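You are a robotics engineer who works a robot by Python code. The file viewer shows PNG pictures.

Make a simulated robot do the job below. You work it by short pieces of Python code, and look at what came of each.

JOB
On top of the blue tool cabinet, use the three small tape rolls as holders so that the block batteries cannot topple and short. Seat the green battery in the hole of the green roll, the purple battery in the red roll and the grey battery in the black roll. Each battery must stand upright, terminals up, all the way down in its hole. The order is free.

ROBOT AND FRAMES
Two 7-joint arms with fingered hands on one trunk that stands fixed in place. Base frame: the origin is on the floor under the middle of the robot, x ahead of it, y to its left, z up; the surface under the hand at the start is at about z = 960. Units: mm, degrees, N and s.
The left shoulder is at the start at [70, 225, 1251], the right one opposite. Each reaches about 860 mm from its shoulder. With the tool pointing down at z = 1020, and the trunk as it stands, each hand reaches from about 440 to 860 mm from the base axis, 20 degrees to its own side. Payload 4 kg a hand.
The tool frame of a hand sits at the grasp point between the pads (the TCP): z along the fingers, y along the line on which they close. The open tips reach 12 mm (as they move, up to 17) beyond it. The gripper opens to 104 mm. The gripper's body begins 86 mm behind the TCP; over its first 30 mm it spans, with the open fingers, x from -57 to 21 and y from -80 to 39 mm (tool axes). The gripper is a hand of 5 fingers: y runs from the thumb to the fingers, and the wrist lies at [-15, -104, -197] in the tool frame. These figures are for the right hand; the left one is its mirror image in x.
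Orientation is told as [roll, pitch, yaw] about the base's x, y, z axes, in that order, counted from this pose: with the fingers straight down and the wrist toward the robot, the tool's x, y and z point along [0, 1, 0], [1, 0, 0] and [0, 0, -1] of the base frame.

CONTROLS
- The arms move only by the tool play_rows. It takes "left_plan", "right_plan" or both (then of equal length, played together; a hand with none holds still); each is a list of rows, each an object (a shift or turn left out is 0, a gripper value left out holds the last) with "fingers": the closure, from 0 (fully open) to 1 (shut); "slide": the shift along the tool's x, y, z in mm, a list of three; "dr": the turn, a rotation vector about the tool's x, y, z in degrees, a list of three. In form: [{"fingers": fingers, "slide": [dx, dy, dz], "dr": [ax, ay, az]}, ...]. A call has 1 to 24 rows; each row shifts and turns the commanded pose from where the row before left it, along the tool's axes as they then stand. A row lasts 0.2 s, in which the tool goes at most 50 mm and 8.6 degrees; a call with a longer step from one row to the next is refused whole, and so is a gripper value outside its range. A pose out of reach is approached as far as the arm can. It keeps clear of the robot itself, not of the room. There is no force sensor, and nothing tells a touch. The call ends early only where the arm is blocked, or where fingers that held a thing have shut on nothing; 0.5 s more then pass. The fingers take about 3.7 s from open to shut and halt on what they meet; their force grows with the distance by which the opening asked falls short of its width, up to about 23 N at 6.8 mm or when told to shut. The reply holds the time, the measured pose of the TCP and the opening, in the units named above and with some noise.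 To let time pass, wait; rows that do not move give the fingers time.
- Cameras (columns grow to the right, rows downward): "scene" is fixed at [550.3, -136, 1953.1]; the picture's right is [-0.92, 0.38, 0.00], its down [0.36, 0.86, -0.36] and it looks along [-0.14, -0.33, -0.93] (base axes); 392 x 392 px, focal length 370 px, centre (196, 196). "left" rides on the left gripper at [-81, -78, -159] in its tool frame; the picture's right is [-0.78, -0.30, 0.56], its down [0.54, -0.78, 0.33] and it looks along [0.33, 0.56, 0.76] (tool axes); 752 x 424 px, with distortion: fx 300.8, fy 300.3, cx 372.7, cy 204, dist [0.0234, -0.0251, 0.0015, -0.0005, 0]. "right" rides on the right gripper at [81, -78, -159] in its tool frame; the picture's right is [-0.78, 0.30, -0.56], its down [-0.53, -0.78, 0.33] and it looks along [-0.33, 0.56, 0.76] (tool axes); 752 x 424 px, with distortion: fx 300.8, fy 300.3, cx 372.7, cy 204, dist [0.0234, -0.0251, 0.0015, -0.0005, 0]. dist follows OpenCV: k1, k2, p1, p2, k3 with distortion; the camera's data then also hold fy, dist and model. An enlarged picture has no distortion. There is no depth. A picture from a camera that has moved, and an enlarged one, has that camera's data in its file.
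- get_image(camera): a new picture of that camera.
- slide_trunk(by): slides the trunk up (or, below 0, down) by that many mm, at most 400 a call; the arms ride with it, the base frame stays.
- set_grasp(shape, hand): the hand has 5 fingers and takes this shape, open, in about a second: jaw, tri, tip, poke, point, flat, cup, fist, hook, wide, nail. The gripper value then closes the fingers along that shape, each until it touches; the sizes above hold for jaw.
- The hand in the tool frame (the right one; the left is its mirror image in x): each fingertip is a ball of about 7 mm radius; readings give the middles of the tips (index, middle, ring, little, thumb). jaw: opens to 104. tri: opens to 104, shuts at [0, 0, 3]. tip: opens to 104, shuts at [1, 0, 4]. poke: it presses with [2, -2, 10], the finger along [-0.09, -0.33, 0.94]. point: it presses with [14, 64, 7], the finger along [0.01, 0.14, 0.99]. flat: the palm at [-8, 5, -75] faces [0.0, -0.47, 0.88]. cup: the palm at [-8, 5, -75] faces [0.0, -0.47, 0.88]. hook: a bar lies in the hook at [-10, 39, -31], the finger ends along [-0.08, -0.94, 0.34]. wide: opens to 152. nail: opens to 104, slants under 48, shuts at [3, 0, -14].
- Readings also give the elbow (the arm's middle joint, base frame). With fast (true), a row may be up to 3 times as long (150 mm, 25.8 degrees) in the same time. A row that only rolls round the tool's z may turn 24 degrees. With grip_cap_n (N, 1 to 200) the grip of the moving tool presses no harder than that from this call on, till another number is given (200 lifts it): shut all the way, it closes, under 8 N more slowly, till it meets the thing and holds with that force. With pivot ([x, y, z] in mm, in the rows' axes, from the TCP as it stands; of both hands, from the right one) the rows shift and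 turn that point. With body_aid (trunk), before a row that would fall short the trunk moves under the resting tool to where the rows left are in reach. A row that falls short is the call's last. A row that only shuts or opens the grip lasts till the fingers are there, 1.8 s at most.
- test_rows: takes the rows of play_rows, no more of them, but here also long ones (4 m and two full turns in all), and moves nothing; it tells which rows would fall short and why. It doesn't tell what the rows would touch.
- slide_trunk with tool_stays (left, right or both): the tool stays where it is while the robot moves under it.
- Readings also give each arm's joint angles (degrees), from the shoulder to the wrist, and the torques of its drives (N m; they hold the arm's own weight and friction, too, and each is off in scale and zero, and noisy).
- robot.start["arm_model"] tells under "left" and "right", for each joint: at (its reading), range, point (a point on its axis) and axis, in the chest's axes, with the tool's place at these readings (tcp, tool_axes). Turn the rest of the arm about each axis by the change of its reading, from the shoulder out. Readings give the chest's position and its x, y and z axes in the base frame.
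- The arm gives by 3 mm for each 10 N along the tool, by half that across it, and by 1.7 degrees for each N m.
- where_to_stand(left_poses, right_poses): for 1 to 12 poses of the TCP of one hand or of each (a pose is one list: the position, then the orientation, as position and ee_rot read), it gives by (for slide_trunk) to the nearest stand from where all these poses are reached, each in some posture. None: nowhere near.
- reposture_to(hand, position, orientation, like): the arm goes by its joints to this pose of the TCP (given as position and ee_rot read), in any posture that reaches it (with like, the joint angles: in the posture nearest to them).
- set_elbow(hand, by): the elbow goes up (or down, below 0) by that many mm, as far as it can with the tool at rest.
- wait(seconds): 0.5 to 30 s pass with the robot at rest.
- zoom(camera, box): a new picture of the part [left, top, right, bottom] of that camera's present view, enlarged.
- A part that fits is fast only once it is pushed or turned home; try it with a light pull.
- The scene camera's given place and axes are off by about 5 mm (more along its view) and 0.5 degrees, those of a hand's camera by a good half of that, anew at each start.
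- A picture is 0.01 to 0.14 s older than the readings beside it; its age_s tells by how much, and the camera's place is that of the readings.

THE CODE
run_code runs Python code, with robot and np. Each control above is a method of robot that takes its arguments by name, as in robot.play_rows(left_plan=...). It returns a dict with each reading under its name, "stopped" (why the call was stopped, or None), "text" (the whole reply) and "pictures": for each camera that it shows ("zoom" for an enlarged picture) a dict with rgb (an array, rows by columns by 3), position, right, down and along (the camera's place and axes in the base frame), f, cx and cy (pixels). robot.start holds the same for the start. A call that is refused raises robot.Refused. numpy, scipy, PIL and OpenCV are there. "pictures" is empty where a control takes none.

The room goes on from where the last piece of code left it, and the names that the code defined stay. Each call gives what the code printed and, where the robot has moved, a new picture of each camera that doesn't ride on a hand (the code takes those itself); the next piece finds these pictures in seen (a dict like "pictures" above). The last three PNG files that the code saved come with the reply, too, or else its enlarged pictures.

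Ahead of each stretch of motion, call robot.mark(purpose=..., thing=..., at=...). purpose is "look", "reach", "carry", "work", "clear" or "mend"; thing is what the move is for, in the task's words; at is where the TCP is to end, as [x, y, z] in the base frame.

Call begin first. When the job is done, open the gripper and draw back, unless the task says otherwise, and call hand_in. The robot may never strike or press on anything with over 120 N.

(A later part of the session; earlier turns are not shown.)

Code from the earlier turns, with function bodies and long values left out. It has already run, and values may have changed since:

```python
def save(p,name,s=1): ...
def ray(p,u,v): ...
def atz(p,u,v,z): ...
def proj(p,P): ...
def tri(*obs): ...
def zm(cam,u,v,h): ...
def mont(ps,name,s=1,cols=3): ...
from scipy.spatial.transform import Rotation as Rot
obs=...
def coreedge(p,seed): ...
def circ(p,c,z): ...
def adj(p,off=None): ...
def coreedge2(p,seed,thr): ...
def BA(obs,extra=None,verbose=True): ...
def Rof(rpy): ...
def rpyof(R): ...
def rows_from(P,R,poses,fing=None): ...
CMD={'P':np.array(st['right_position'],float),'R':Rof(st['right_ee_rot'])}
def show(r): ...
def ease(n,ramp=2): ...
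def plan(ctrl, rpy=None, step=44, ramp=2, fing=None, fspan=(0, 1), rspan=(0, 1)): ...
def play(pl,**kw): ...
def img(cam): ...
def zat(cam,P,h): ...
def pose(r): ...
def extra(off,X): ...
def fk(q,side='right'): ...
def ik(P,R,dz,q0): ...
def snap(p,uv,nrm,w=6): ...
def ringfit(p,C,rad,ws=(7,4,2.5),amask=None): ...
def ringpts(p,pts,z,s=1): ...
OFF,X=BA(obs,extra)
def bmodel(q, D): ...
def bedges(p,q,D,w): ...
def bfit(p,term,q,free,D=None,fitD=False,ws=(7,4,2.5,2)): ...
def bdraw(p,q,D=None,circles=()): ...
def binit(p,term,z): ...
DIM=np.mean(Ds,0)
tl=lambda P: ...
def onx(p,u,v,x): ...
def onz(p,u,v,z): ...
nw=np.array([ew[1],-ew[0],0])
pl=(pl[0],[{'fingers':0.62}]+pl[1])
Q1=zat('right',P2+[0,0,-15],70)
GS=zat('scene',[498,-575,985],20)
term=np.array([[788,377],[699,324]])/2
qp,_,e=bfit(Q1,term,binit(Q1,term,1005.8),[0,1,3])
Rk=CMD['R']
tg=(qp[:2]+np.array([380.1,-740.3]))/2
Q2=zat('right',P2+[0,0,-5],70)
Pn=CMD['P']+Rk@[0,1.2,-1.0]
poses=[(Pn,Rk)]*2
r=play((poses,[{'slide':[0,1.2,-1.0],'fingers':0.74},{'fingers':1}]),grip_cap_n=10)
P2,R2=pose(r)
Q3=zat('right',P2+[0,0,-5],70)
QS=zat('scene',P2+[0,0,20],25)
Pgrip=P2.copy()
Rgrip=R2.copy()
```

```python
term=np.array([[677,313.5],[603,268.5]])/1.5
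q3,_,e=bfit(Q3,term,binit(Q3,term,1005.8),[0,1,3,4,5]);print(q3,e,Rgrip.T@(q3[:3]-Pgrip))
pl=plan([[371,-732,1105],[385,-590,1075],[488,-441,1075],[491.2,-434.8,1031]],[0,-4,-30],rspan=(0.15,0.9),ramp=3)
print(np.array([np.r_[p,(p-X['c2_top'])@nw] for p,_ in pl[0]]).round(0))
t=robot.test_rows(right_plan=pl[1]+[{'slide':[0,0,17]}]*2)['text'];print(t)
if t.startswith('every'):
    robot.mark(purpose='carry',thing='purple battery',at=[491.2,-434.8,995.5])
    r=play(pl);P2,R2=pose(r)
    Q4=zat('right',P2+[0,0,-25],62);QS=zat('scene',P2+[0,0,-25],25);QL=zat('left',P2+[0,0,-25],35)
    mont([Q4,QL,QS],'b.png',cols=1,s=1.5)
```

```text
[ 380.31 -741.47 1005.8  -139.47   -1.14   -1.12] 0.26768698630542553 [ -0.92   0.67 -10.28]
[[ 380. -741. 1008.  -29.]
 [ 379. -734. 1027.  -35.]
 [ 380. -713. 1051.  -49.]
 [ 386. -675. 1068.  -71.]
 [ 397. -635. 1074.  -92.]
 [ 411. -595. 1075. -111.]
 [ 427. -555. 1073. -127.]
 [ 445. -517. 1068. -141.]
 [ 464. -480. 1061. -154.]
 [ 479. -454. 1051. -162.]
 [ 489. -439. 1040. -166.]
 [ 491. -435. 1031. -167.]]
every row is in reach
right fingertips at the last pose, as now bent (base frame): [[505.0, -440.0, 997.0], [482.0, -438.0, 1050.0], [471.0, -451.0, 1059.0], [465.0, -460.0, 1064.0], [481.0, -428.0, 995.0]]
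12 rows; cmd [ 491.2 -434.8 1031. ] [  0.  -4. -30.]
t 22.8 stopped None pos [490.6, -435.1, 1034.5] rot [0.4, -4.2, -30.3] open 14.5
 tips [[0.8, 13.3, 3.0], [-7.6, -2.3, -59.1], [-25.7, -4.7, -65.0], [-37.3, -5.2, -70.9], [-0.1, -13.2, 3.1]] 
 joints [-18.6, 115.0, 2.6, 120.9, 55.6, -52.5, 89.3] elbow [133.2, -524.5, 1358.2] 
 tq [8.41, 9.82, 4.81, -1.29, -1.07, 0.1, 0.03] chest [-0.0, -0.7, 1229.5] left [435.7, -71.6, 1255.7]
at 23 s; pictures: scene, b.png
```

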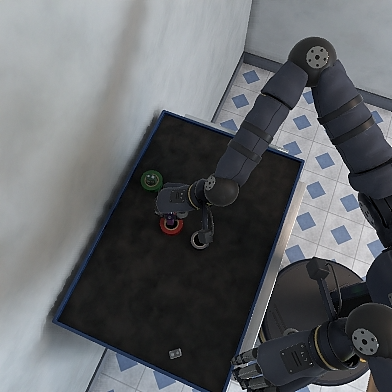

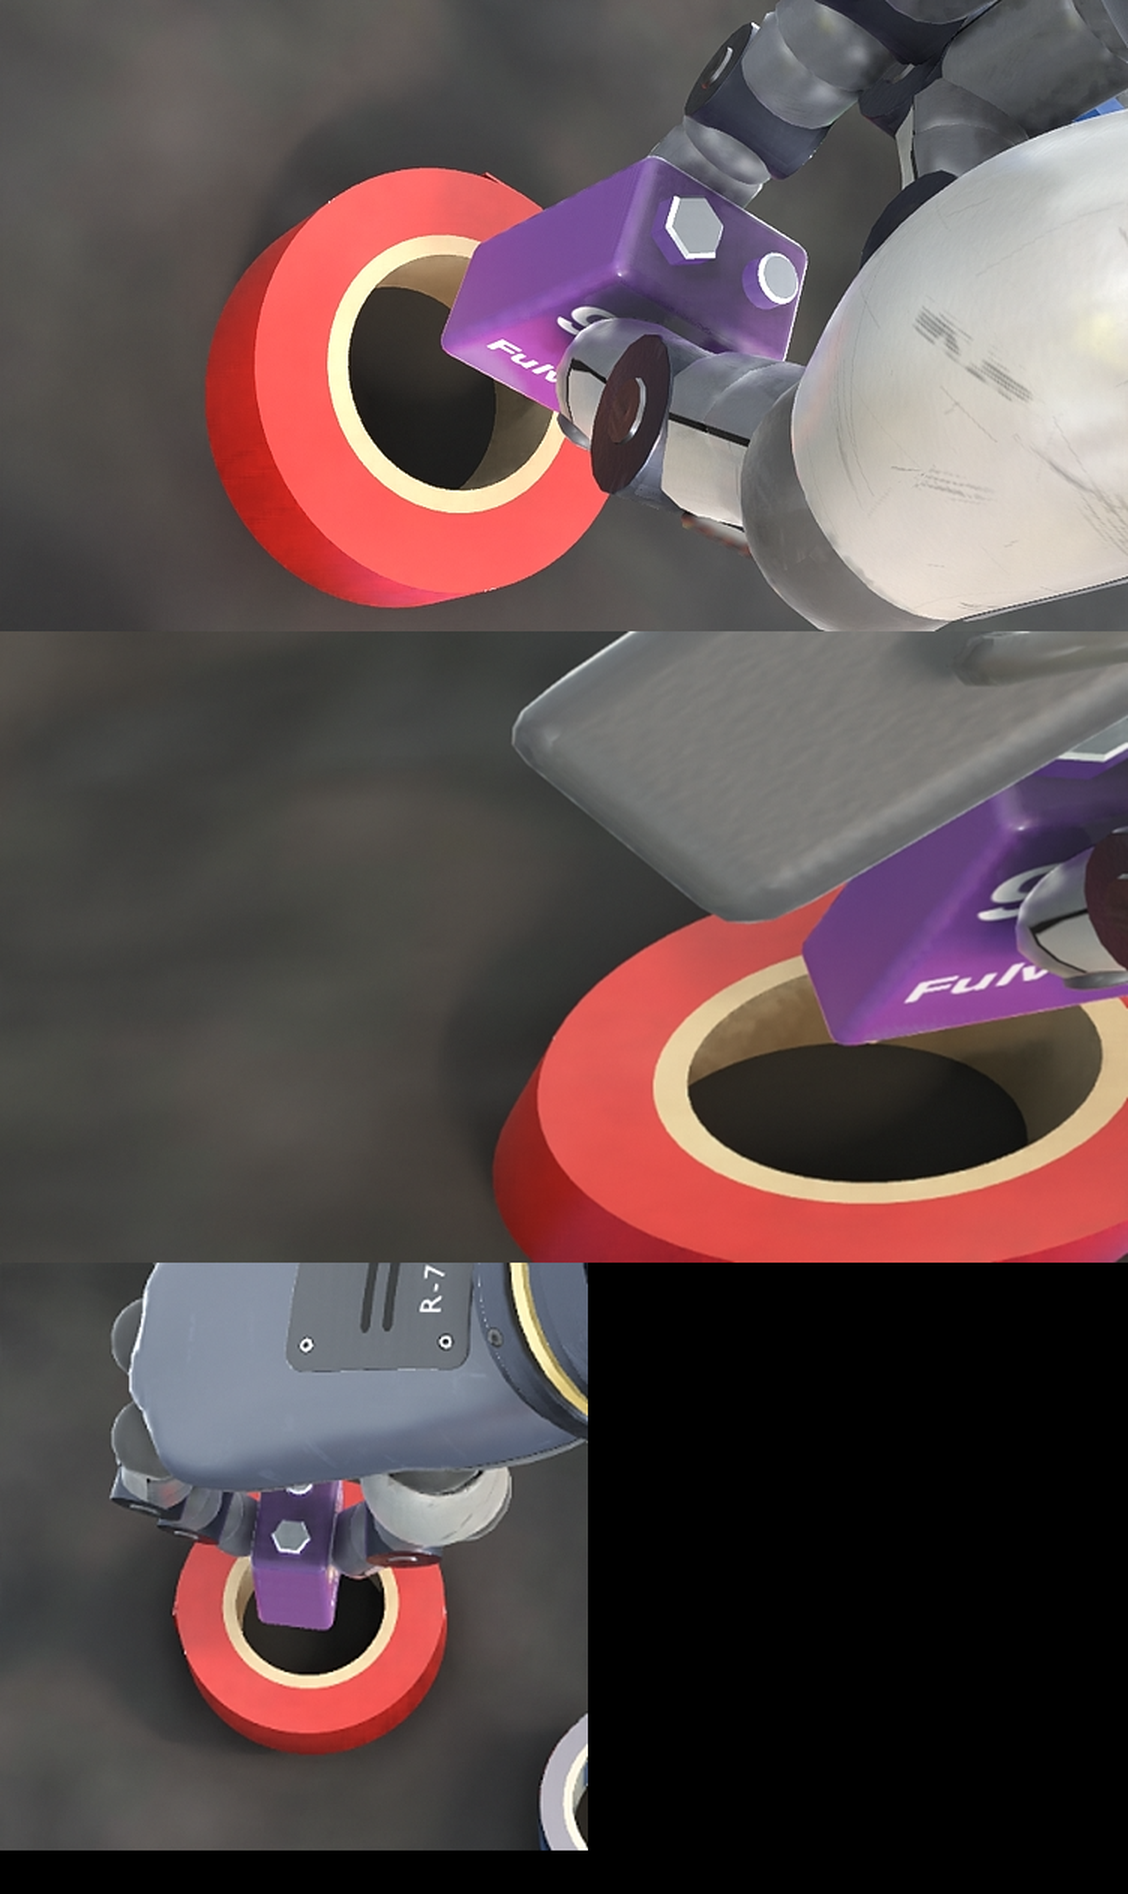

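```python
term=np.array([[777.5,278],[694.5,227.5]])/1.5
q4,_,e=bfit(Q4,term,binit(Q4,term,P2[2]+10.3),[0,1,3,4,5]);print(q4,e,'bottom',bmodel(q4,DIM)[2],R2.T@(q4[:3]-P2))
print('free',bfit(Q4,term,q4,[0,1,2,3,4,5])[0])
q0=ringpts(Q4,[(327,370),(443,235),(462,513),(366,265),(366,468)],978,1.5);print(q0)
print(ringfit(Q4,[*q0[:2],978],q0[2])[:3],ringfit(QS,X['rr'],20.3)[:3])
print('inner',ringpts(Q4,[(348,370),(443,254),(462,490),(380,281),(381,452)],978,1.5))
print('cam in tool',R2.T@(Q4['position']-P2))
print('scene hex',atz(adj(QS),290/1.5,(1536-1263)/1.5,q4[2]),bmodel(q4,DIM)[1])
mont([bdraw(Q4,q4),bdraw(QS,q4)],'a.png',cols=2,s=0.8)
```

```text
[ 489.68 -435.73 1044.8  -119.1    -0.29   -1.57] 0.38259793786264734 bottom [ 490.97 -435.97  997.93] [ -0.94   0.28 -10.31]
free [ 489.84 -436.25 1044.26 -118.91    0.02   -1.55]
[ 490.91 -435.2    20.36]
(array([ 490.99, -435.24,   20.38]), np.float64(0.0014559038084573928), np.int64(90)) (array([ 491.51, -434.59,   20.37]), np.float64(0.035581788077710286), np.int64(81))
inner [ 490.97 -435.33   17.3 ]
cam in tool [  80.28  -78.82 -158.74]
scene hex [ 493.71 -430.34 1044.8 ] [[ 486.57 -441.32 1044.74]
 [ 492.8  -430.14 1044.86]]
at 23 s; pictures: none, as the robot has not moved
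```

```python
Rn=Rot.from_euler('y',1.3,degrees=True).as_matrix()@CMD['R']
poses=[(np.array([491.6,-434.5,z]),Rn) for z in(1024,1015,1006,999,995.2,995.0)]
r=play((poses,rows_from(CMD['P'],CMD['R'],poses)));P2,R2=pose(r)
Q5=zat('right',P2+[0,0,-15],62);QS=zat('scene',P2+[0,0,-5],25)
mont([Q5,QS],'b.png',cols=1,s=1.5)
print(ringfit(Q5,[491,-435,978],20.4)[0],ringfit(QS,[491.5,-434.6,978],20.4)[0])
```

```text
6 rows; cmd [ 491.6 -434.5  995. ] [ -0.7  -2.9 -30. ]
t 24.4 stopped None pos [490.5, -433.4, 997.0] rot [-0.2, -3.2, -30.3] open 14.5
 tips [[0.8, 13.3, 3.0], [-7.6, -2.3, -59.1], [-25.7, -4.7, -65.0], [-37.3, -5.2, -70.9], [-0.1, -13.2, 3.1]] 
 joints [-27.9, 114.5, 6.2, 119.7, 50.2, -51.5, 93.7] elbow [151.7, -522.2, 1340.7] 
 tq [8.93, 8.96, 5.18, -1.34, -1.06, -0.01, 0.03] chest [-0.1, -0.5, 1229.5] left [435.6, -71.4, 1255.8]
[ 492.18 -435.55   20.41] [ 491.54 -434.64   20.34]
at 24 s; pictures: scene, b.png
```

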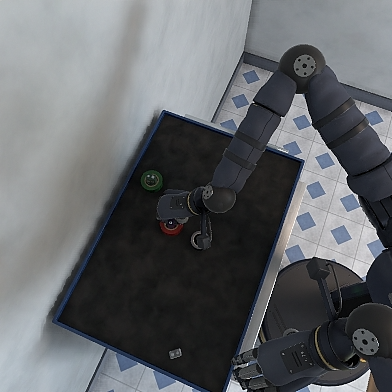

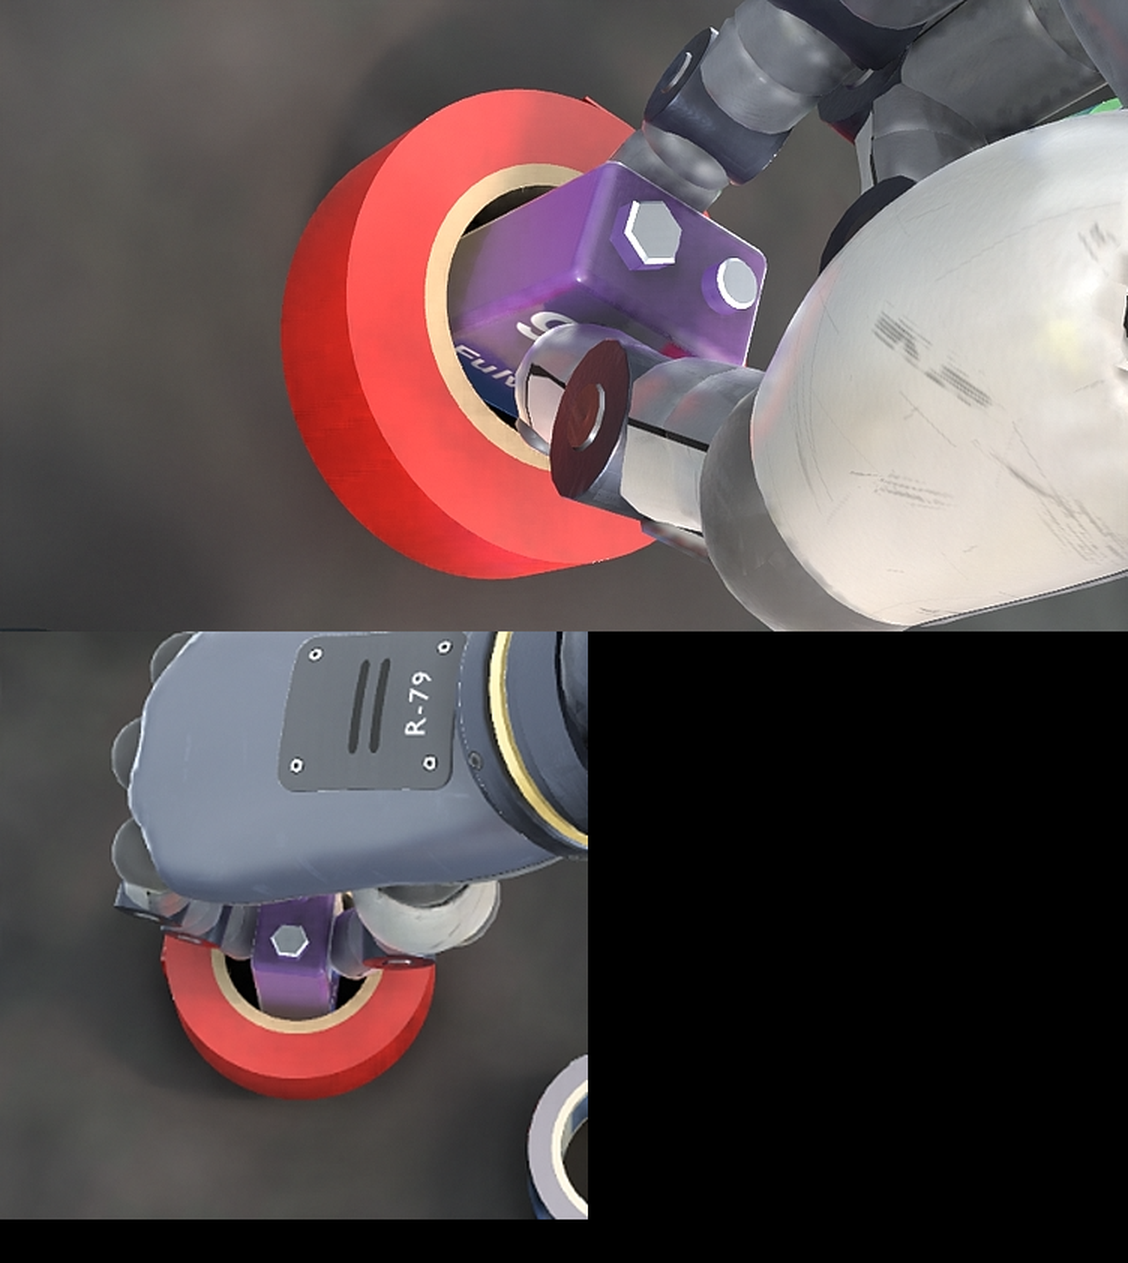

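```python
ch=np.array(r['chest position']);qc=np.array(r['right_joint angles'])
PL=np.array(r['left_position']);RL=Rof(r['left_ee_rot'])
Lp=np.array([PL+RL@np.array(t) for t in r['left_fingertips']+[[-12,45,-35],[-12,30,-70],[-10,-55,-50],[15,-50,-130],[15,-104,-197],[-81,-78,-159]]])
def segd(a,b,P):
    t=np.clip((P-a)@(b-a)/((b-a)@(b-a)),0,1);return np.linalg.norm(a+t[:,None]*(b-a)-P,axis=1).min()
yc=(X['y_r']+X['y_h'])/2;print(yc)
for rpy in([0,0,-5.3],[15,0,-5.3],[20,0,-5.3],[25,0,-5.3],[30,0,-5.3],[0,-3,84.7],[-10,-3,84.7],[-20,-3,84.7]):
    for z in(1035,998):
        P=np.r_[yc[:2],z];R=Rof(rpy);q,m,e,el=ik(P,R,0,qc);w=P+R@[-15,-104,-197];cam=P+R@[81,-78,-159]
        print(rpy,z,q.round(0),'m',round(m,1),'w',w.round(0),'cam',cam.round(0),'d cam',round(segd(cam,P+R@[0,-78,-159],Lp)),'d arm',round(segd(w,el,Lp)))
```

```text
[ 600.84 -125.03 1005.71]
[0, 0, -5.3] 1035 [-65. 150.  58. 101.  68. -59.  86.] m -2.9 w [ 496. -130. 1232.] cam [ 531.  -37. 1194.] d cam 67 d arm 57
[0, 0, -5.3] 998 [-68. 151.  54. 101.  64. -56.  90.] m -4.5 w [ 496. -130. 1195.] cam [ 531.  -37. 1157.] d cam 101 d arm 79
[15, 0, -5.3] 1035 [-61. 144.  50. 105.  67. -41.  93.] m 2.5 w [ 491. -181. 1221.] cam [ 527.  -81. 1210.] d cam 55 d arm 108
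[15, 0, -5.3] 998 [-64. 146.  46. 104.  60. -37. 100.] m 0.6 w [ 491. -181. 1184.] cam [ 527.  -81. 1173.] d cam 87 d arm 124
[20, 0, -5.3] 1035 [-60. 143.  47. 105.  66. -34.  97.] m 4.0 w [ 490. -197. 1215.] cam [ 525.  -96. 1212.] d cam 55 d arm 125
[20, 0, -5.3] 998 [-63. 145.  44. 105.  58. -31. 105.] m 1.9 w [ 490. -197. 1178.] cam [ 525.  -96. 1175.] d cam 86 d arm 141
[25, 0, -5.3] 1035 [-59. 142.  44. 106.  64. -28. 101.] m 5.2 w [ 488. -212. 1207.] cam [ 524. -112. 1213.] d cam 61 d arm 142
[25, 0, -5.3] 998 [-63. 144.  41. 105.  53. -25. 111.] m 3.0 w [ 488. -212. 1170.] cam [ 524. -112. 1176.] d cam 89 d arm 158
[30, 0, -5.3] 1035 [-59. 141.  42. 106.  60. -22. 106.] m 6.3 w [ 487. -226. 1198.] cam [ 522. -127. 1213.] d cam 70 d arm 159
[30, 0, -5.3] 998 [-62. 143.  38. 105.  45. -19. 121.] m 3.8 w [ 487. -226. 1161.] cam [ 522. -127. 1176.] d cam 96 d arm 176
[0, -3, 84.7] 1035 [-67. 150.  48.  74. -19.  51. 104.] m -3.0 w [ 605. -240. 1226.] cam [ 512. -203. 1190.] d cam 142 d arm 197
[0, -3, 84.7] 998 [-70. 152.  45.  73. -15.  47.  99.] m -4.6 w [ 605. -240. 1189.] cam [ 512. -203. 1153.] d cam 162 d arm 202
[-10, -3, 84.7] 1035 [-65. 145.  49.  84. 152. -38. -74.] m 0.8 w [ 571. -237. 1226.] cam [ 486. -200. 1173.] d cam 147 d arm 179
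[-10, -3, 84.7] 998 [-66. 148.  43.  84. -20.  34.  98.] m -1.1 w [ 571. -237. 1189.] cam [ 486. -200. 1136.] d cam 169 d arm 188
[-20, -3, 84.7] 1035 [-61. 144.  45.  94. -33.  25. 106.] m 3.5 w [ 537. -233. 1220.] cam [ 463. -197. 1152.] d cam 151 d arm 166
[-20, -3, 84.7] 998 [-64. 145.  42.  93. -26.  20.  98.] m 1.6 w [ 537. -233. 1183.] cam [ 463. -197. 1115.] d cam 174 d arm 177
at 24 s; pictures: none, as the robot has not moved
```

```python
keep=dict(CMD);CMD['P']=CMD['P']+[0,0,-1.0]
Ry=Rof([25,-1,-5.3]);Py=np.r_[yc[:2],998];hov=Py-Ry[:,2]*33
pl=plan([[491.6,-434.5,1115],[540,-330,1060],hov+[-12,-45,15],hov],[25,-1,-5.3],rspan=(0.13,0.9),ramp=3,fing=0.55,fspan=(0.3,1))
print(np.array([p for p,_ in pl[0]]).round(0))
rest=[(Py,Ry),(Py+[-10,-25,50],Ry),(np.array([520,-245,1060.]),Rof([25,-1,-12])),(np.array([437.7,-359.6,1040]),Rof([25,-1,-20])),(np.array([437.7,-359.6,997]),Rof([25,-1,-20]))]
print(robot.test_rows(right_plan=pl[1]+rows_from(*pl[0][-1],rest))['text'])
q=qc
for P,R in pl[0]+rest:
    q,m,e,el=ik(P,R,0,q);w=P+R@[-15,-104,-197];cam=P+R@[81,-78,-159]
    print(P.round(0),q.round(0),round(m,1),'d cam',round(segd(cam,P+R@[0,-78,-159],Lp)),'d arm',round(segd(w,el,Lp)))
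CMD.update(keep)
```

```text
[[ 492. -434. 1004.]
 [ 493. -431. 1024.]
 [ 499. -417. 1050.]
 [ 513. -384. 1066.]
 [ 528. -346. 1067.]
 [ 542. -308. 1063.]
 [ 556. -271. 1056.]
 [ 569. -233. 1049.]
 [ 582. -196. 1041.]
 [ 591. -167. 1035.]
 [ 596. -148. 1031.]
 [ 599. -139. 1028.]]
every row is in reach
right fingertips at the last pose, as now bent (base frame): [[451.0, -360.0, 998.0], [424.0, -387.0, 1050.0], [414.0, -405.0, 1048.0], [410.0, -416.0, 1048.0], [425.0, -352.0, 997.0]]
[ 492. -434. 1004.] [-30. 109.  13. 119.  52. -57.  87.] 24.6 d cam 263 d arm 323
[ 493. -431. 1024.] [-27. 108.  15. 120.  55. -60.  83.] 24.3 d cam 253 d arm 308
[ 499. -417. 1050.] [-27. 109.  19. 120.  60. -62.  80.] 24.4 d cam 236 d arm 286
[ 513. -384. 1066.] [-29. 112.  24. 119.  65. -58.  80.] 25.1 d cam 212 d arm 266
[ 528. -346. 1067.] [-34. 116.  28. 118.  68. -52.  82.] 26.0 d cam 186 d arm 254
[ 542. -308. 1063.] [-39. 120.  30. 117.  68. -46.  85.] 26.6 d cam 163 d arm 248
[ 556. -271. 1056.] [-43. 125.  33. 115.  68. -40.  88.] 22.4 d cam 141 d arm 235
[ 569. -233. 1049.] [-47. 129.  35. 113.  67. -34.  91.] 18.1 d cam 120 d arm 218
[ 582. -196. 1041.] [-52. 133.  36. 111.  65. -28.  95.] 13.8 d cam 102 d arm 200
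[ 591. -167. 1035.] [-55. 137.  38. 108.  62. -24.  99.] 10.5 d cam 88 d arm 184
[ 596. -148. 1031.] [-57. 139.  41. 107.  60. -26. 102.] 7.8 d cam 77 d arm 167
[ 599. -139. 1028.] [-59. 141.  42. 107.  59. -26. 104.] 6.5 d cam 73 d arm 158
[ 601. -125.  998.] [-63. 144.  41. 105.  49. -26. 114.] 3.1 d cam 89 d arm 159
[ 591. -150. 1048.] [-55. 138.  42. 109.  64. -27.  98.] 9.5 d cam 68 d arm 164
[ 520. -245. 1060.] [-37. 118.  27. 124.  62. -33.  95.] 20.4 d cam 154 d arm 248
[ 438. -360. 1040.] [ 76. 101. -82. 131.  66. -44.  69.] 12.8 d cam 258 d arm 336
[ 438. -360.  997.] [ 65. 100. -81. 130.  56. -36.  76.] 13.9 d cam 267 d arm 361
at 24 s; pictures: scene
```

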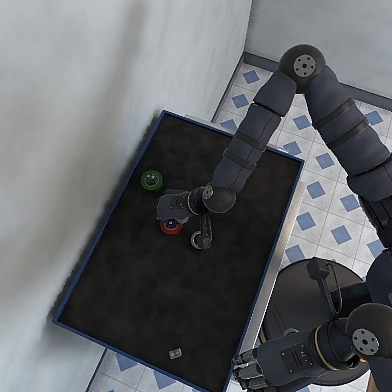

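```python
poses=[(CMD['P']+[0,0,-1.0],CMD['R'])]*2
robot.mark(purpose='clear',thing='purple battery',at=[491,-434,995.5])
r=play((poses,rows_from(CMD['P'],CMD['R'],poses[:1])+[{'fingers':0.66}]))
assert r['right_opening']>30
robot.mark(purpose='reach',thing='grey battery',at=[float(a) for a in Py.round(1)])
r=play(pl);P2,R2=pose(r)
Y1=zat('right',[*yc[:2],1000],65);YS=zat('scene',[*yc[:2],1005],22);YL=zat('left',[*yc[:2],1005],35);RS=zat('scene',[491,-434.5,985],20)
mont([Y1,YL,YS,RS],'a.png',cols=2)
for p in(Y1,YL,YS):print(proj(adj(p),[X['y_r'],X['y_h']]))
```

```text
2 rows; cmd [ 491.6 -434.5  994. ] [ -0.7  -2.9 -30. ]
t 26.1 stopped None pos [490.9, -433.3, 996.3] rot [-0.1, -3.2, -30.2] open 36.3
 tips [[0.1, 23.7, 4.1], [-9.4, -3.8, -48.5], [-25.6, -6.8, -57.4], [-36.8, -7.0, -63.9], [0.9, -25.2, 2.9]] 
 joints [-27.9, 114.4, 6.2, 119.8, 50.0, -51.5, 93.8] elbow [151.8, -525.2, 1341.5] 
 tq [8.87, 9.5, 4.67, -1.04, -0.9, -0.07, -0.03] chest [-0.1, -0.4, 1229.5] left [435.7, -71.3, 1255.8]
12 rows; cmd [ 599.  -138.9 1027.9] [25.  -1.  -5.3]
t 29.0 stopped None pos [599.6, -138.5, 1032.1] rot [25.2, -1.1, -5.4] open 46.4
 tips [[0.0, 29.7, 3.9], [-9.3, -3.1, -47.1], [-25.5, -6.8, -56.2], [-35.8, -8.2, -61.9], [-1.0, -30.9, 3.5]] 
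 joints [-57.8, 140.5, 41.1, 106.9, 59.6, -26.0, 103.9] elbow [299.5, -424.8, 1355.1] 
 tq [14.56, 2.1, 4.95, -1.42, -0.69, 0.24, 0.02] chest [0.0, -0.4, 1230.5] left [435.7, -71.5, 1255.8]
[[369.45 229.07]
 [389.8  175.55]]
[[384.78 230.36]
 [365.72 190.63]]
[[219.82 195.37]
 [172.56 211.29]]
at 29 s; pictures: scene, a.png
```

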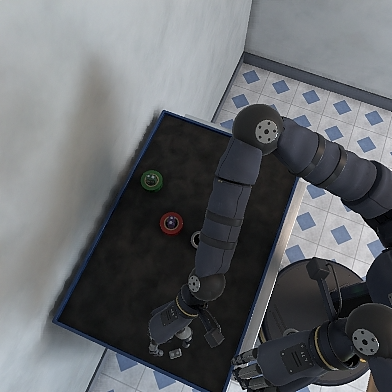

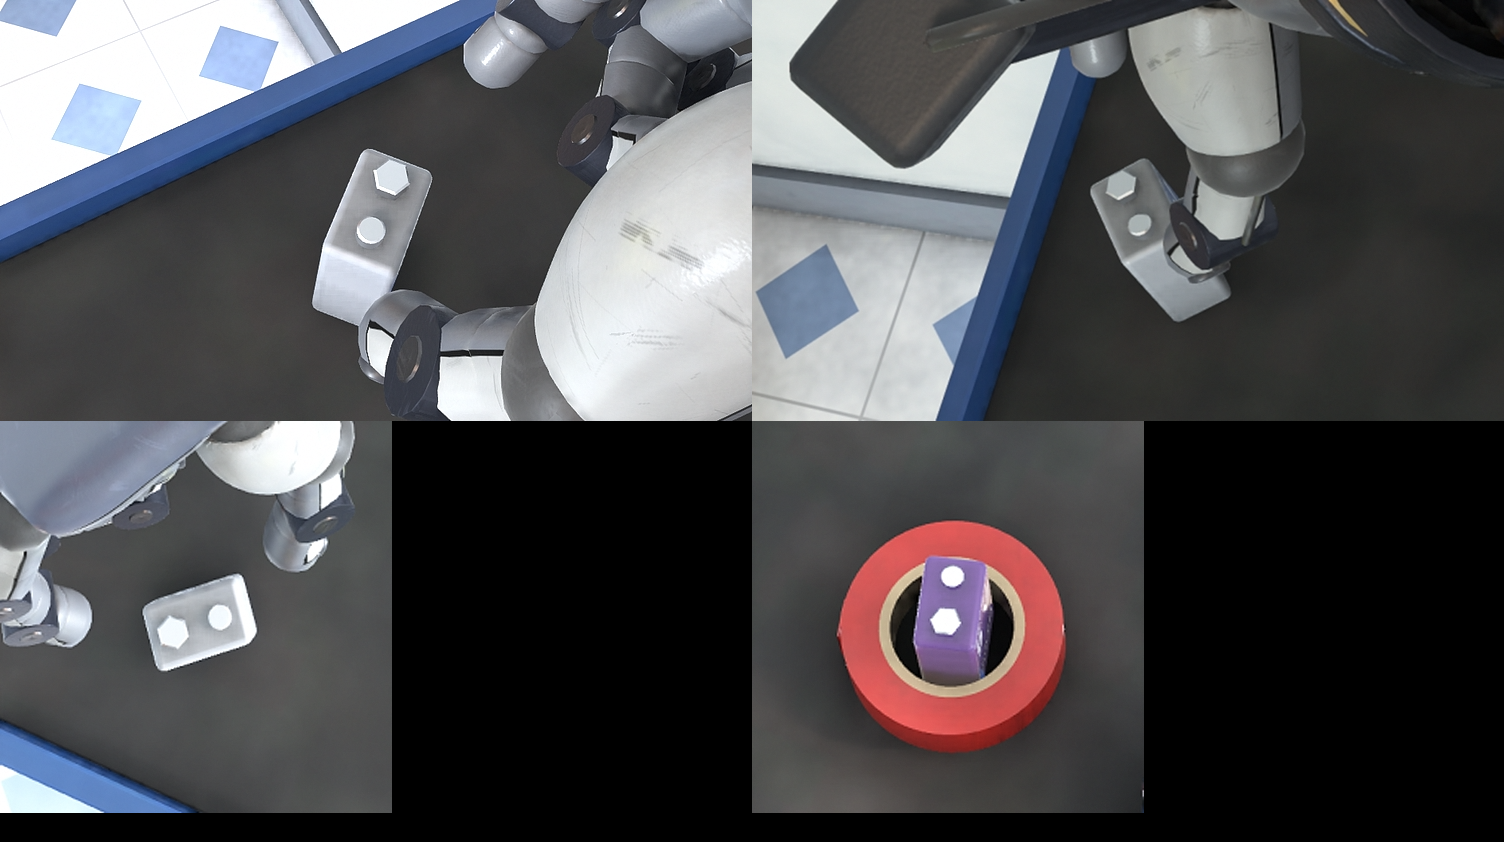

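```python
pl=plan([[600.7,-126.7,995.5]],step=11,ramp=2)
print(robot.test_rows(right_plan=pl[1])['text'])
r=play(pl);P2,R2=pose(r)
print([ (P2+R2@np.array(r['right_fingertips'][i])) for i in(0,4)],yc)
Y2=zat('right',[*yc[:2],1000],65);YS=zat('scene',[*yc[:2],1005],22);YL=zat('left',[*yc[:2],1000],30)
mont([Y2,YL,YS],'a.png',cols=2)
for p in(Y2,YL,YS):print(proj(adj(p),[X['y_r'],X['y_h']]))
```

```text
every row is in reach
right fingertips at the last pose, as now bent (base frame): [[631.0, -126.0, 996.0], [594.0, -153.0, 1038.0], [589.0, -171.0, 1039.0], [587.0, -183.0, 1040.0], [571.0, -121.0, 996.0]]
6 rows; cmd [ 600.7 -126.7  995.5] [25.  -1.  -5.3]
t 30.5 stopped None pos [601.5, -124.2, 1001.5] rot [25.2, -1.1, -5.4] open 46.4
 tips [[0.0, 29.7, 3.9], [-9.3, -3.1, -47.1], [-25.5, -6.8, -56.2], [-35.8, -8.2, -61.9], [-1.0, -30.9, 3.5]] 
 joints [-64.8, 141.7, 44.7, 105.5, 51.3, -27.9, 110.0] elbow [317.3, -418.7, 1332.5] 
 tq [15.31, 1.77, 5.37, -1.62, -0.7, 0.11, 0.02] chest [0.1, -0.1, 1230.5] left [435.8, -71.2, 1255.8]
[array([ 631.29, -125.35,  998.54]), array([ 570.87, -120.72,  997.31])] [ 600.84 -125.03 1005.71]
[[372.3  230.07]
 [391.9  169.88]]
[[380.47 226.45]
 [358.2  180.09]]
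[[219.82 195.37]
 [172.56 211.29]]
at 31 s; pictures: scene, a.png
```

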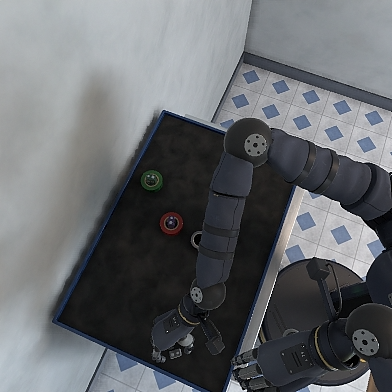

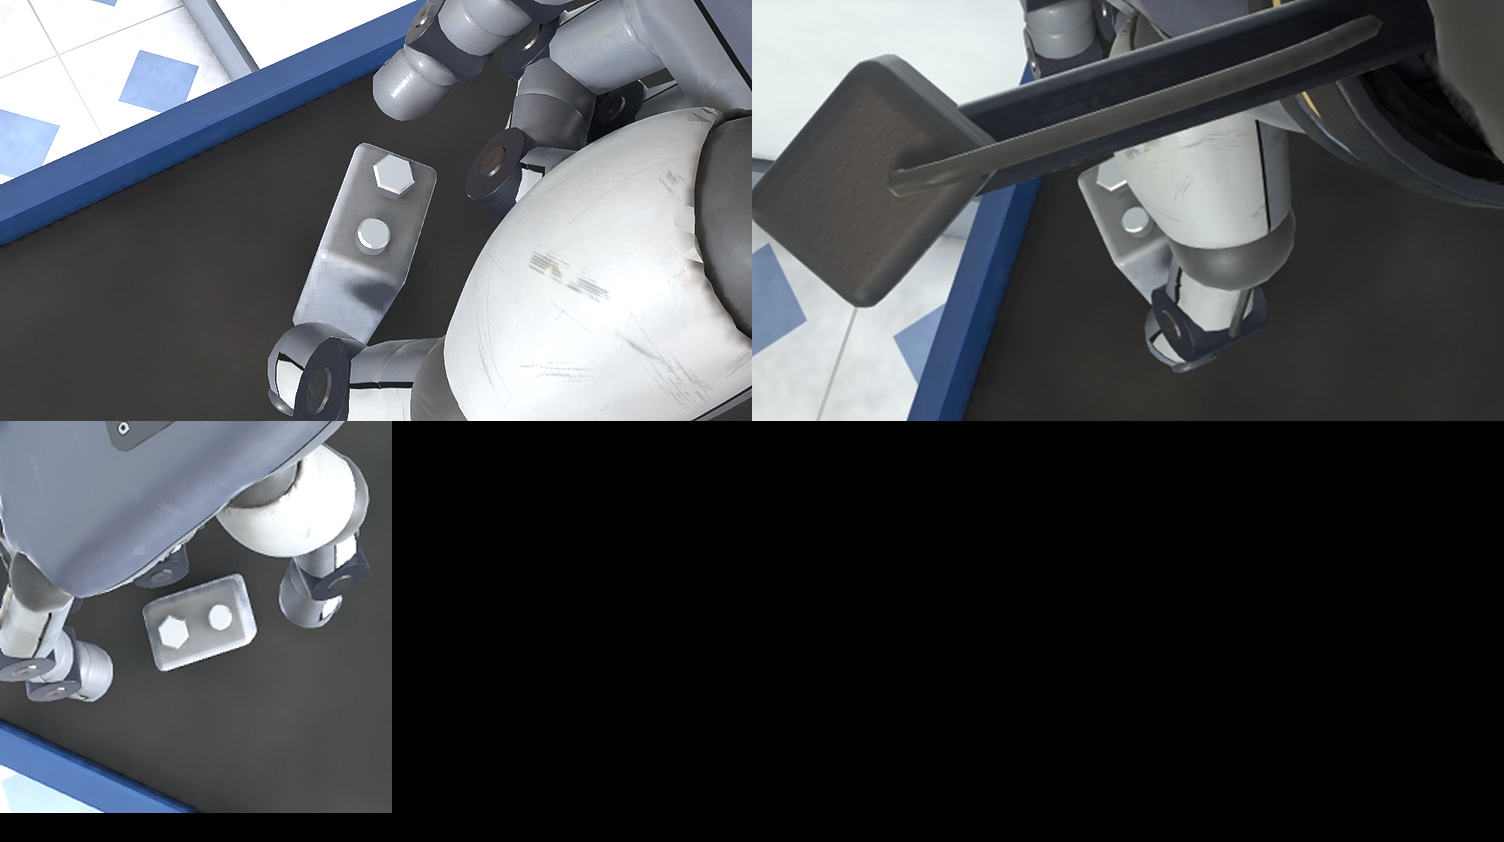

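```python
poses=[(CMD['P']+[-0.5,-2.0,-3.0],CMD['R'])]*2
rows=rows_from(CMD['P'],CMD['R'],poses[:1],[0.6])+[{'fingers':1}]
t=robot.test_rows(right_plan=rows)['text'];print(t);assert t.startswith('every')
r=play((poses,rows),grip_cap_n=10);P2,R2=pose(r);Pgrip=P2.copy();Rgrip=R2.copy()
print([ (P2+R2@np.array(r['right_fingertips'][i])) for i in(0,4)],yc)
Y3=zat('right',[*yc[:2],1000],65);YS=zat('scene',[*yc[:2],1005],22);YL=zat('left',[*yc[:2],1000],30)
mont([Y3,YL,YS],'a.png',cols=2)
for p in(Y3,YL,YS):print(proj(adj(p),[X['y_r'],X['y_h']]))
```

```text
every row is in reach
right fingertips at the last pose, as now bent (base frame): [[631.0, -128.0, 993.0], [593.0, -155.0, 1035.0], [588.0, -173.0, 1036.0], [586.0, -185.0, 1037.0], [570.0, -123.0, 993.0]]
2 rows; cmd [ 600.2 -128.7  992.5] [25.  -1.  -5.3]
t 32.6 stopped None pos [601.2, -126.1, 997.4] rot [25.2, -1.1, -5.4] open 23.4
 tips [[1.8, 17.8, 4.5], [-7.8, -3.3, -51.9], [-24.9, -7.1, -59.9], [-34.9, -6.5, -67.1], [-0.3, -18.5, 2.9]] 
 joints [-65.2, 141.3, 44.8, 105.6, 50.5, -27.9, 110.2] elbow [319.1, -420.3, 1330.1] 
 tq [15.52, 1.93, 5.35, -1.32, -0.61, 0.19, -0.06] chest [0.0, -0.2, 1230.5] left [435.7, -71.2, 1255.8]
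[array([ 619.31, -124.25,  994.44]), array([ 582.93, -123.41,  994.29])] [ 600.84 -125.03 1005.71]
[[371.69 232.27]
 [391.66 171.69]]
[[379.87 226.37]
 [357.62 180.01]]
[[219.82 195.37]
 [172.56 211.29]]
at 33 s; pictures: scene, a.png
```

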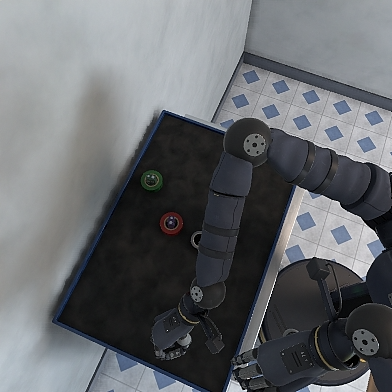

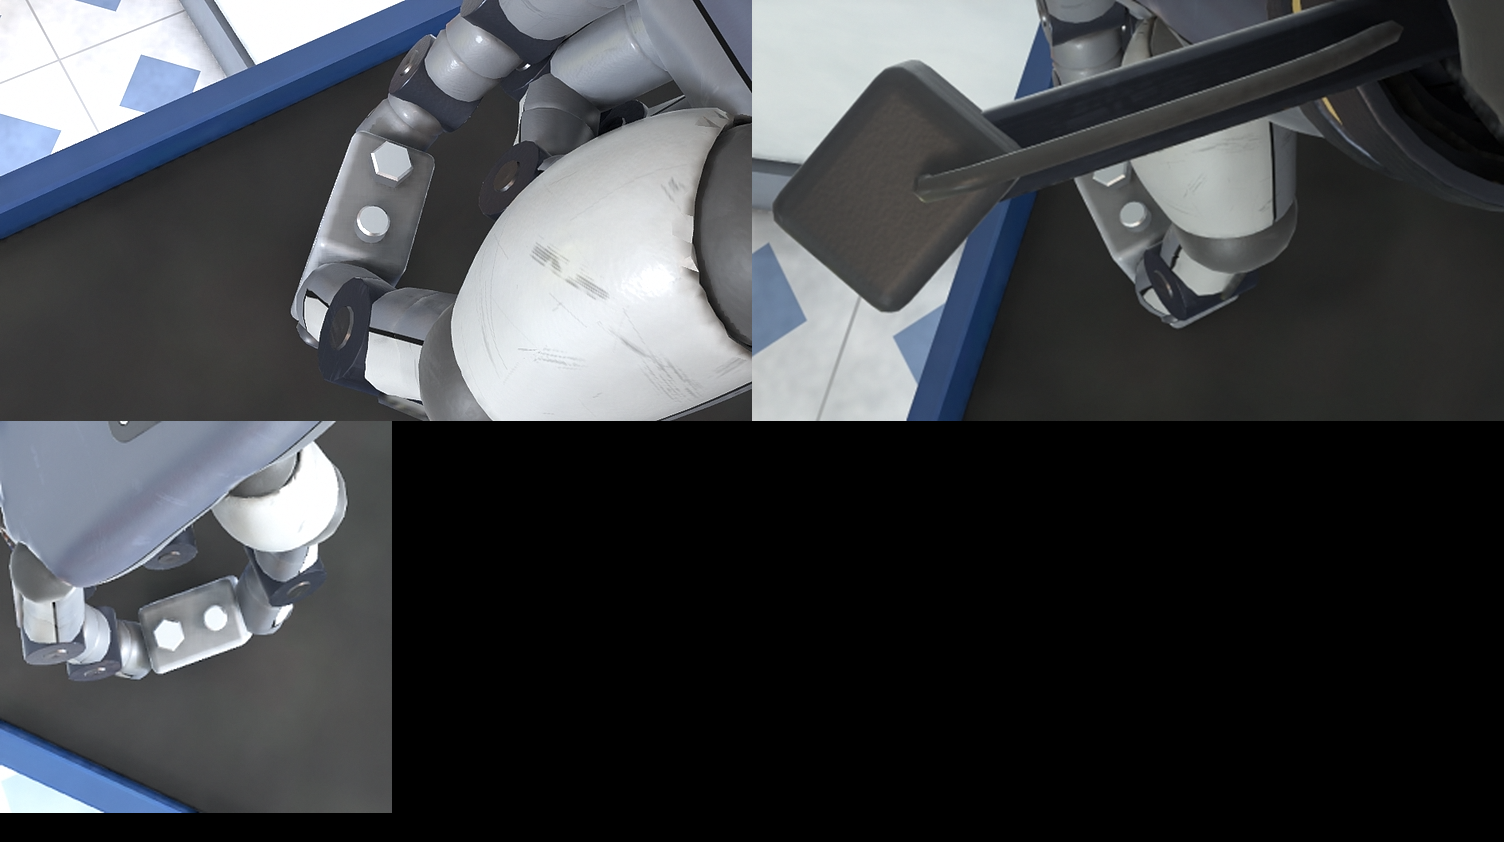

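```python
term=np.array([[374,220],[391,159.5]]);DY=DIM
q3=binit(Y3,term,1006);inhand=Rgrip.T@(q3[:3]-Pgrip);print(q3,inhand)
pl=plan([[597,-148,1095],[520,-245,1070],[443,-354,1080],[437.4,-360.8,1035]],[25,-1.8,-25],rspan=(0.15,0.9),ramp=3)
print(np.array([p for p,_ in pl[0]]).round(0))
t=robot.test_rows(right_plan=pl[1]+rows_from(*pl[0][-1],[(pl[0][-1][0]-[0,0,40],pl[0][-1][1])]))['text'];print(t)
if t.startswith('every'):
    robot.mark(purpose='carry',thing='grey battery',at=[437.5,-360.5,997.4])
    r=play(pl);P2,R2=pose(r)
    Y4=zat('right',P2+[0,0,-25],62);YS=zat('scene',P2+[0,0,-25],20);YL=zat('left',P2+[0,0,-25],35)
    mont([Y4,YL,YS],'b.png',cols=1,s=1.5)
```

```text
[ 603.14 -124.64 1006.    177.12    0.      0.  ] [ 5.12  1.96 -7.05]
[[ 600. -131. 1003.]
 [ 596. -138. 1022.]
 [ 586. -156. 1045.]
 [ 564. -186. 1062.]
 [ 541. -220. 1070.]
 [ 516. -253. 1072.]
 [ 492. -286. 1070.]
 [ 467. -320. 1065.]
 [ 450. -344. 1056.]
 [ 440. -357. 1044.]
 [ 437. -361. 1035.]]
every row is in reach
right fingertips at the last pose, as now bent (base frame): [[455.0, -364.0, 994.0], [421.0, -384.0, 1041.0], [409.0, -399.0, 1040.0], [404.0, -411.0, 1042.0], [422.0, -350.0, 994.0]]
11 rows; cmd [ 437.4 -360.8 1035. ] [ 25.   -1.8 -25. ]
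t 35.4 stopped None pos [438.7, -359.3, 1035.2] rot [25.4, -2.2, -25.0] open 23.2
 tips [[0.9, 17.5, 4.0], [-8.1, -2.2, -59.4], [-25.2, -3.9, -64.9], [-37.3, -6.4, -70.2], [-0.3, -18.5, 2.9]] 
 joints [-25.5, 65.5, 33.1, 133.9, 57.3, -67.5, 63.5] elbow [28.2, -530.4, 1106.9] 
 tq [4.83, 10.21, 4.8, 1.73, -0.6, 0.56, 0.02] chest [0.0, -0.2, 1230.0] left [435.7, -71.4, 1255.8]
at 35 s; pictures: scene, b.png
```

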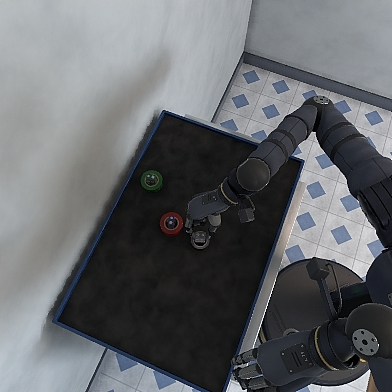

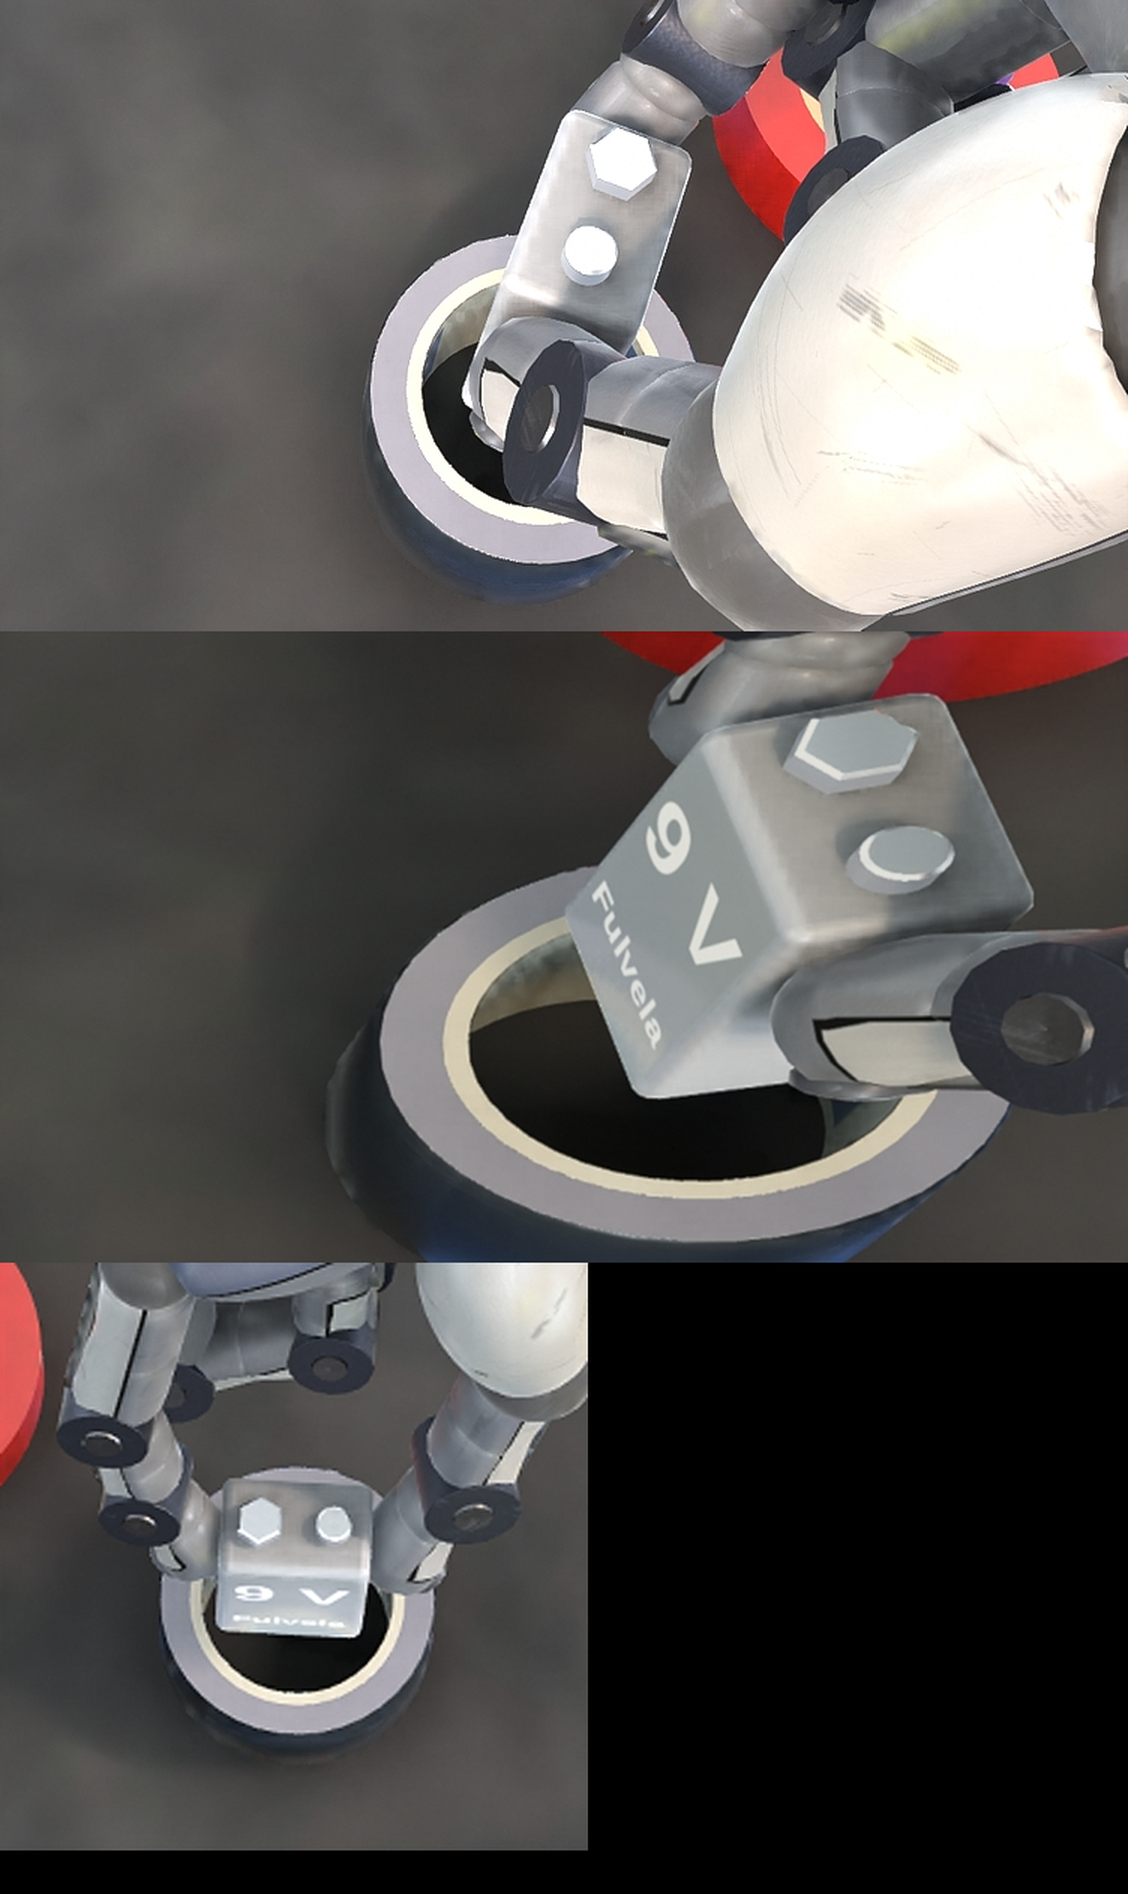

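```python
TT={'r':(Y4,np.array([[591,250],[623.5,157]])/1.5),'l':(YL,np.array([[907,854-631.5],[856,746-631.5]])/1.5),'s':(YS,np.array([[334,1524-1263],[260,1520-1263]])/1.5)}
RP={'r':[(406,395),(440,306),(500,268),(455,490),(540,524)],'l':[(443,1045-631.5),(560,917-631.5),(700,1199-631.5),(500,1137-631.5),(900,1133-631.5)],'s':[(190,1600-1263),(298,1705-1263),(406,1602-1263),(222,1675-1263),(374,1675-1263)]}
for i in(0,1): print(tri(*[(adj(p),*t[i]) for p,t in TT.values()]))
ims=[]
for k,(p,term) in TT.items():
    q,_,e=bfit(p,term,binit(p,term,P2[2]+8.6),[0,1,3,4,5],ws=(9,6,4,2.5));print(k,q,round(e,2),'bottom',bmodel(q,DIM)[2],'ring',ringpts(p,RP[k],984,1.5));ims.append(bdraw(p,q))
print('inner',ringpts(YS,[(202,1600-1263),(298,1692-1263),(393,1602-1263)],984,1.5))
mont(ims,'a.png',cols=2,s=0.6)
```

```text
(array([ 433.29, -355.35, 1046.52]), [0.7, 1.0, 0.6])
(array([ 444.75, -360.89, 1046.37]), [0.7, 0.9, 0.5])
r [ 439.85 -358.16 1043.8   154.04    0.07   -0.2 ] 0.25 bottom [ 440.02 -358.1   996.92] ring [ 438.21 -359.46   19.51]
l [ 439.69 -360.79 1043.8   154.34    0.5    -0.35] 0.26 bottom [ 439.97 -360.38  996.92] ring [ 438.08 -361.45   19.46]
s [ 439.38 -358.41 1043.8   154.26   -0.13   -0.63] 0.25 bottom [ 439.9  -358.52  996.92] ring [ 437.63 -359.48   19.62]
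inner [ 437.63 -359.65   17.34]
at 35 s; pictures: a.png
```

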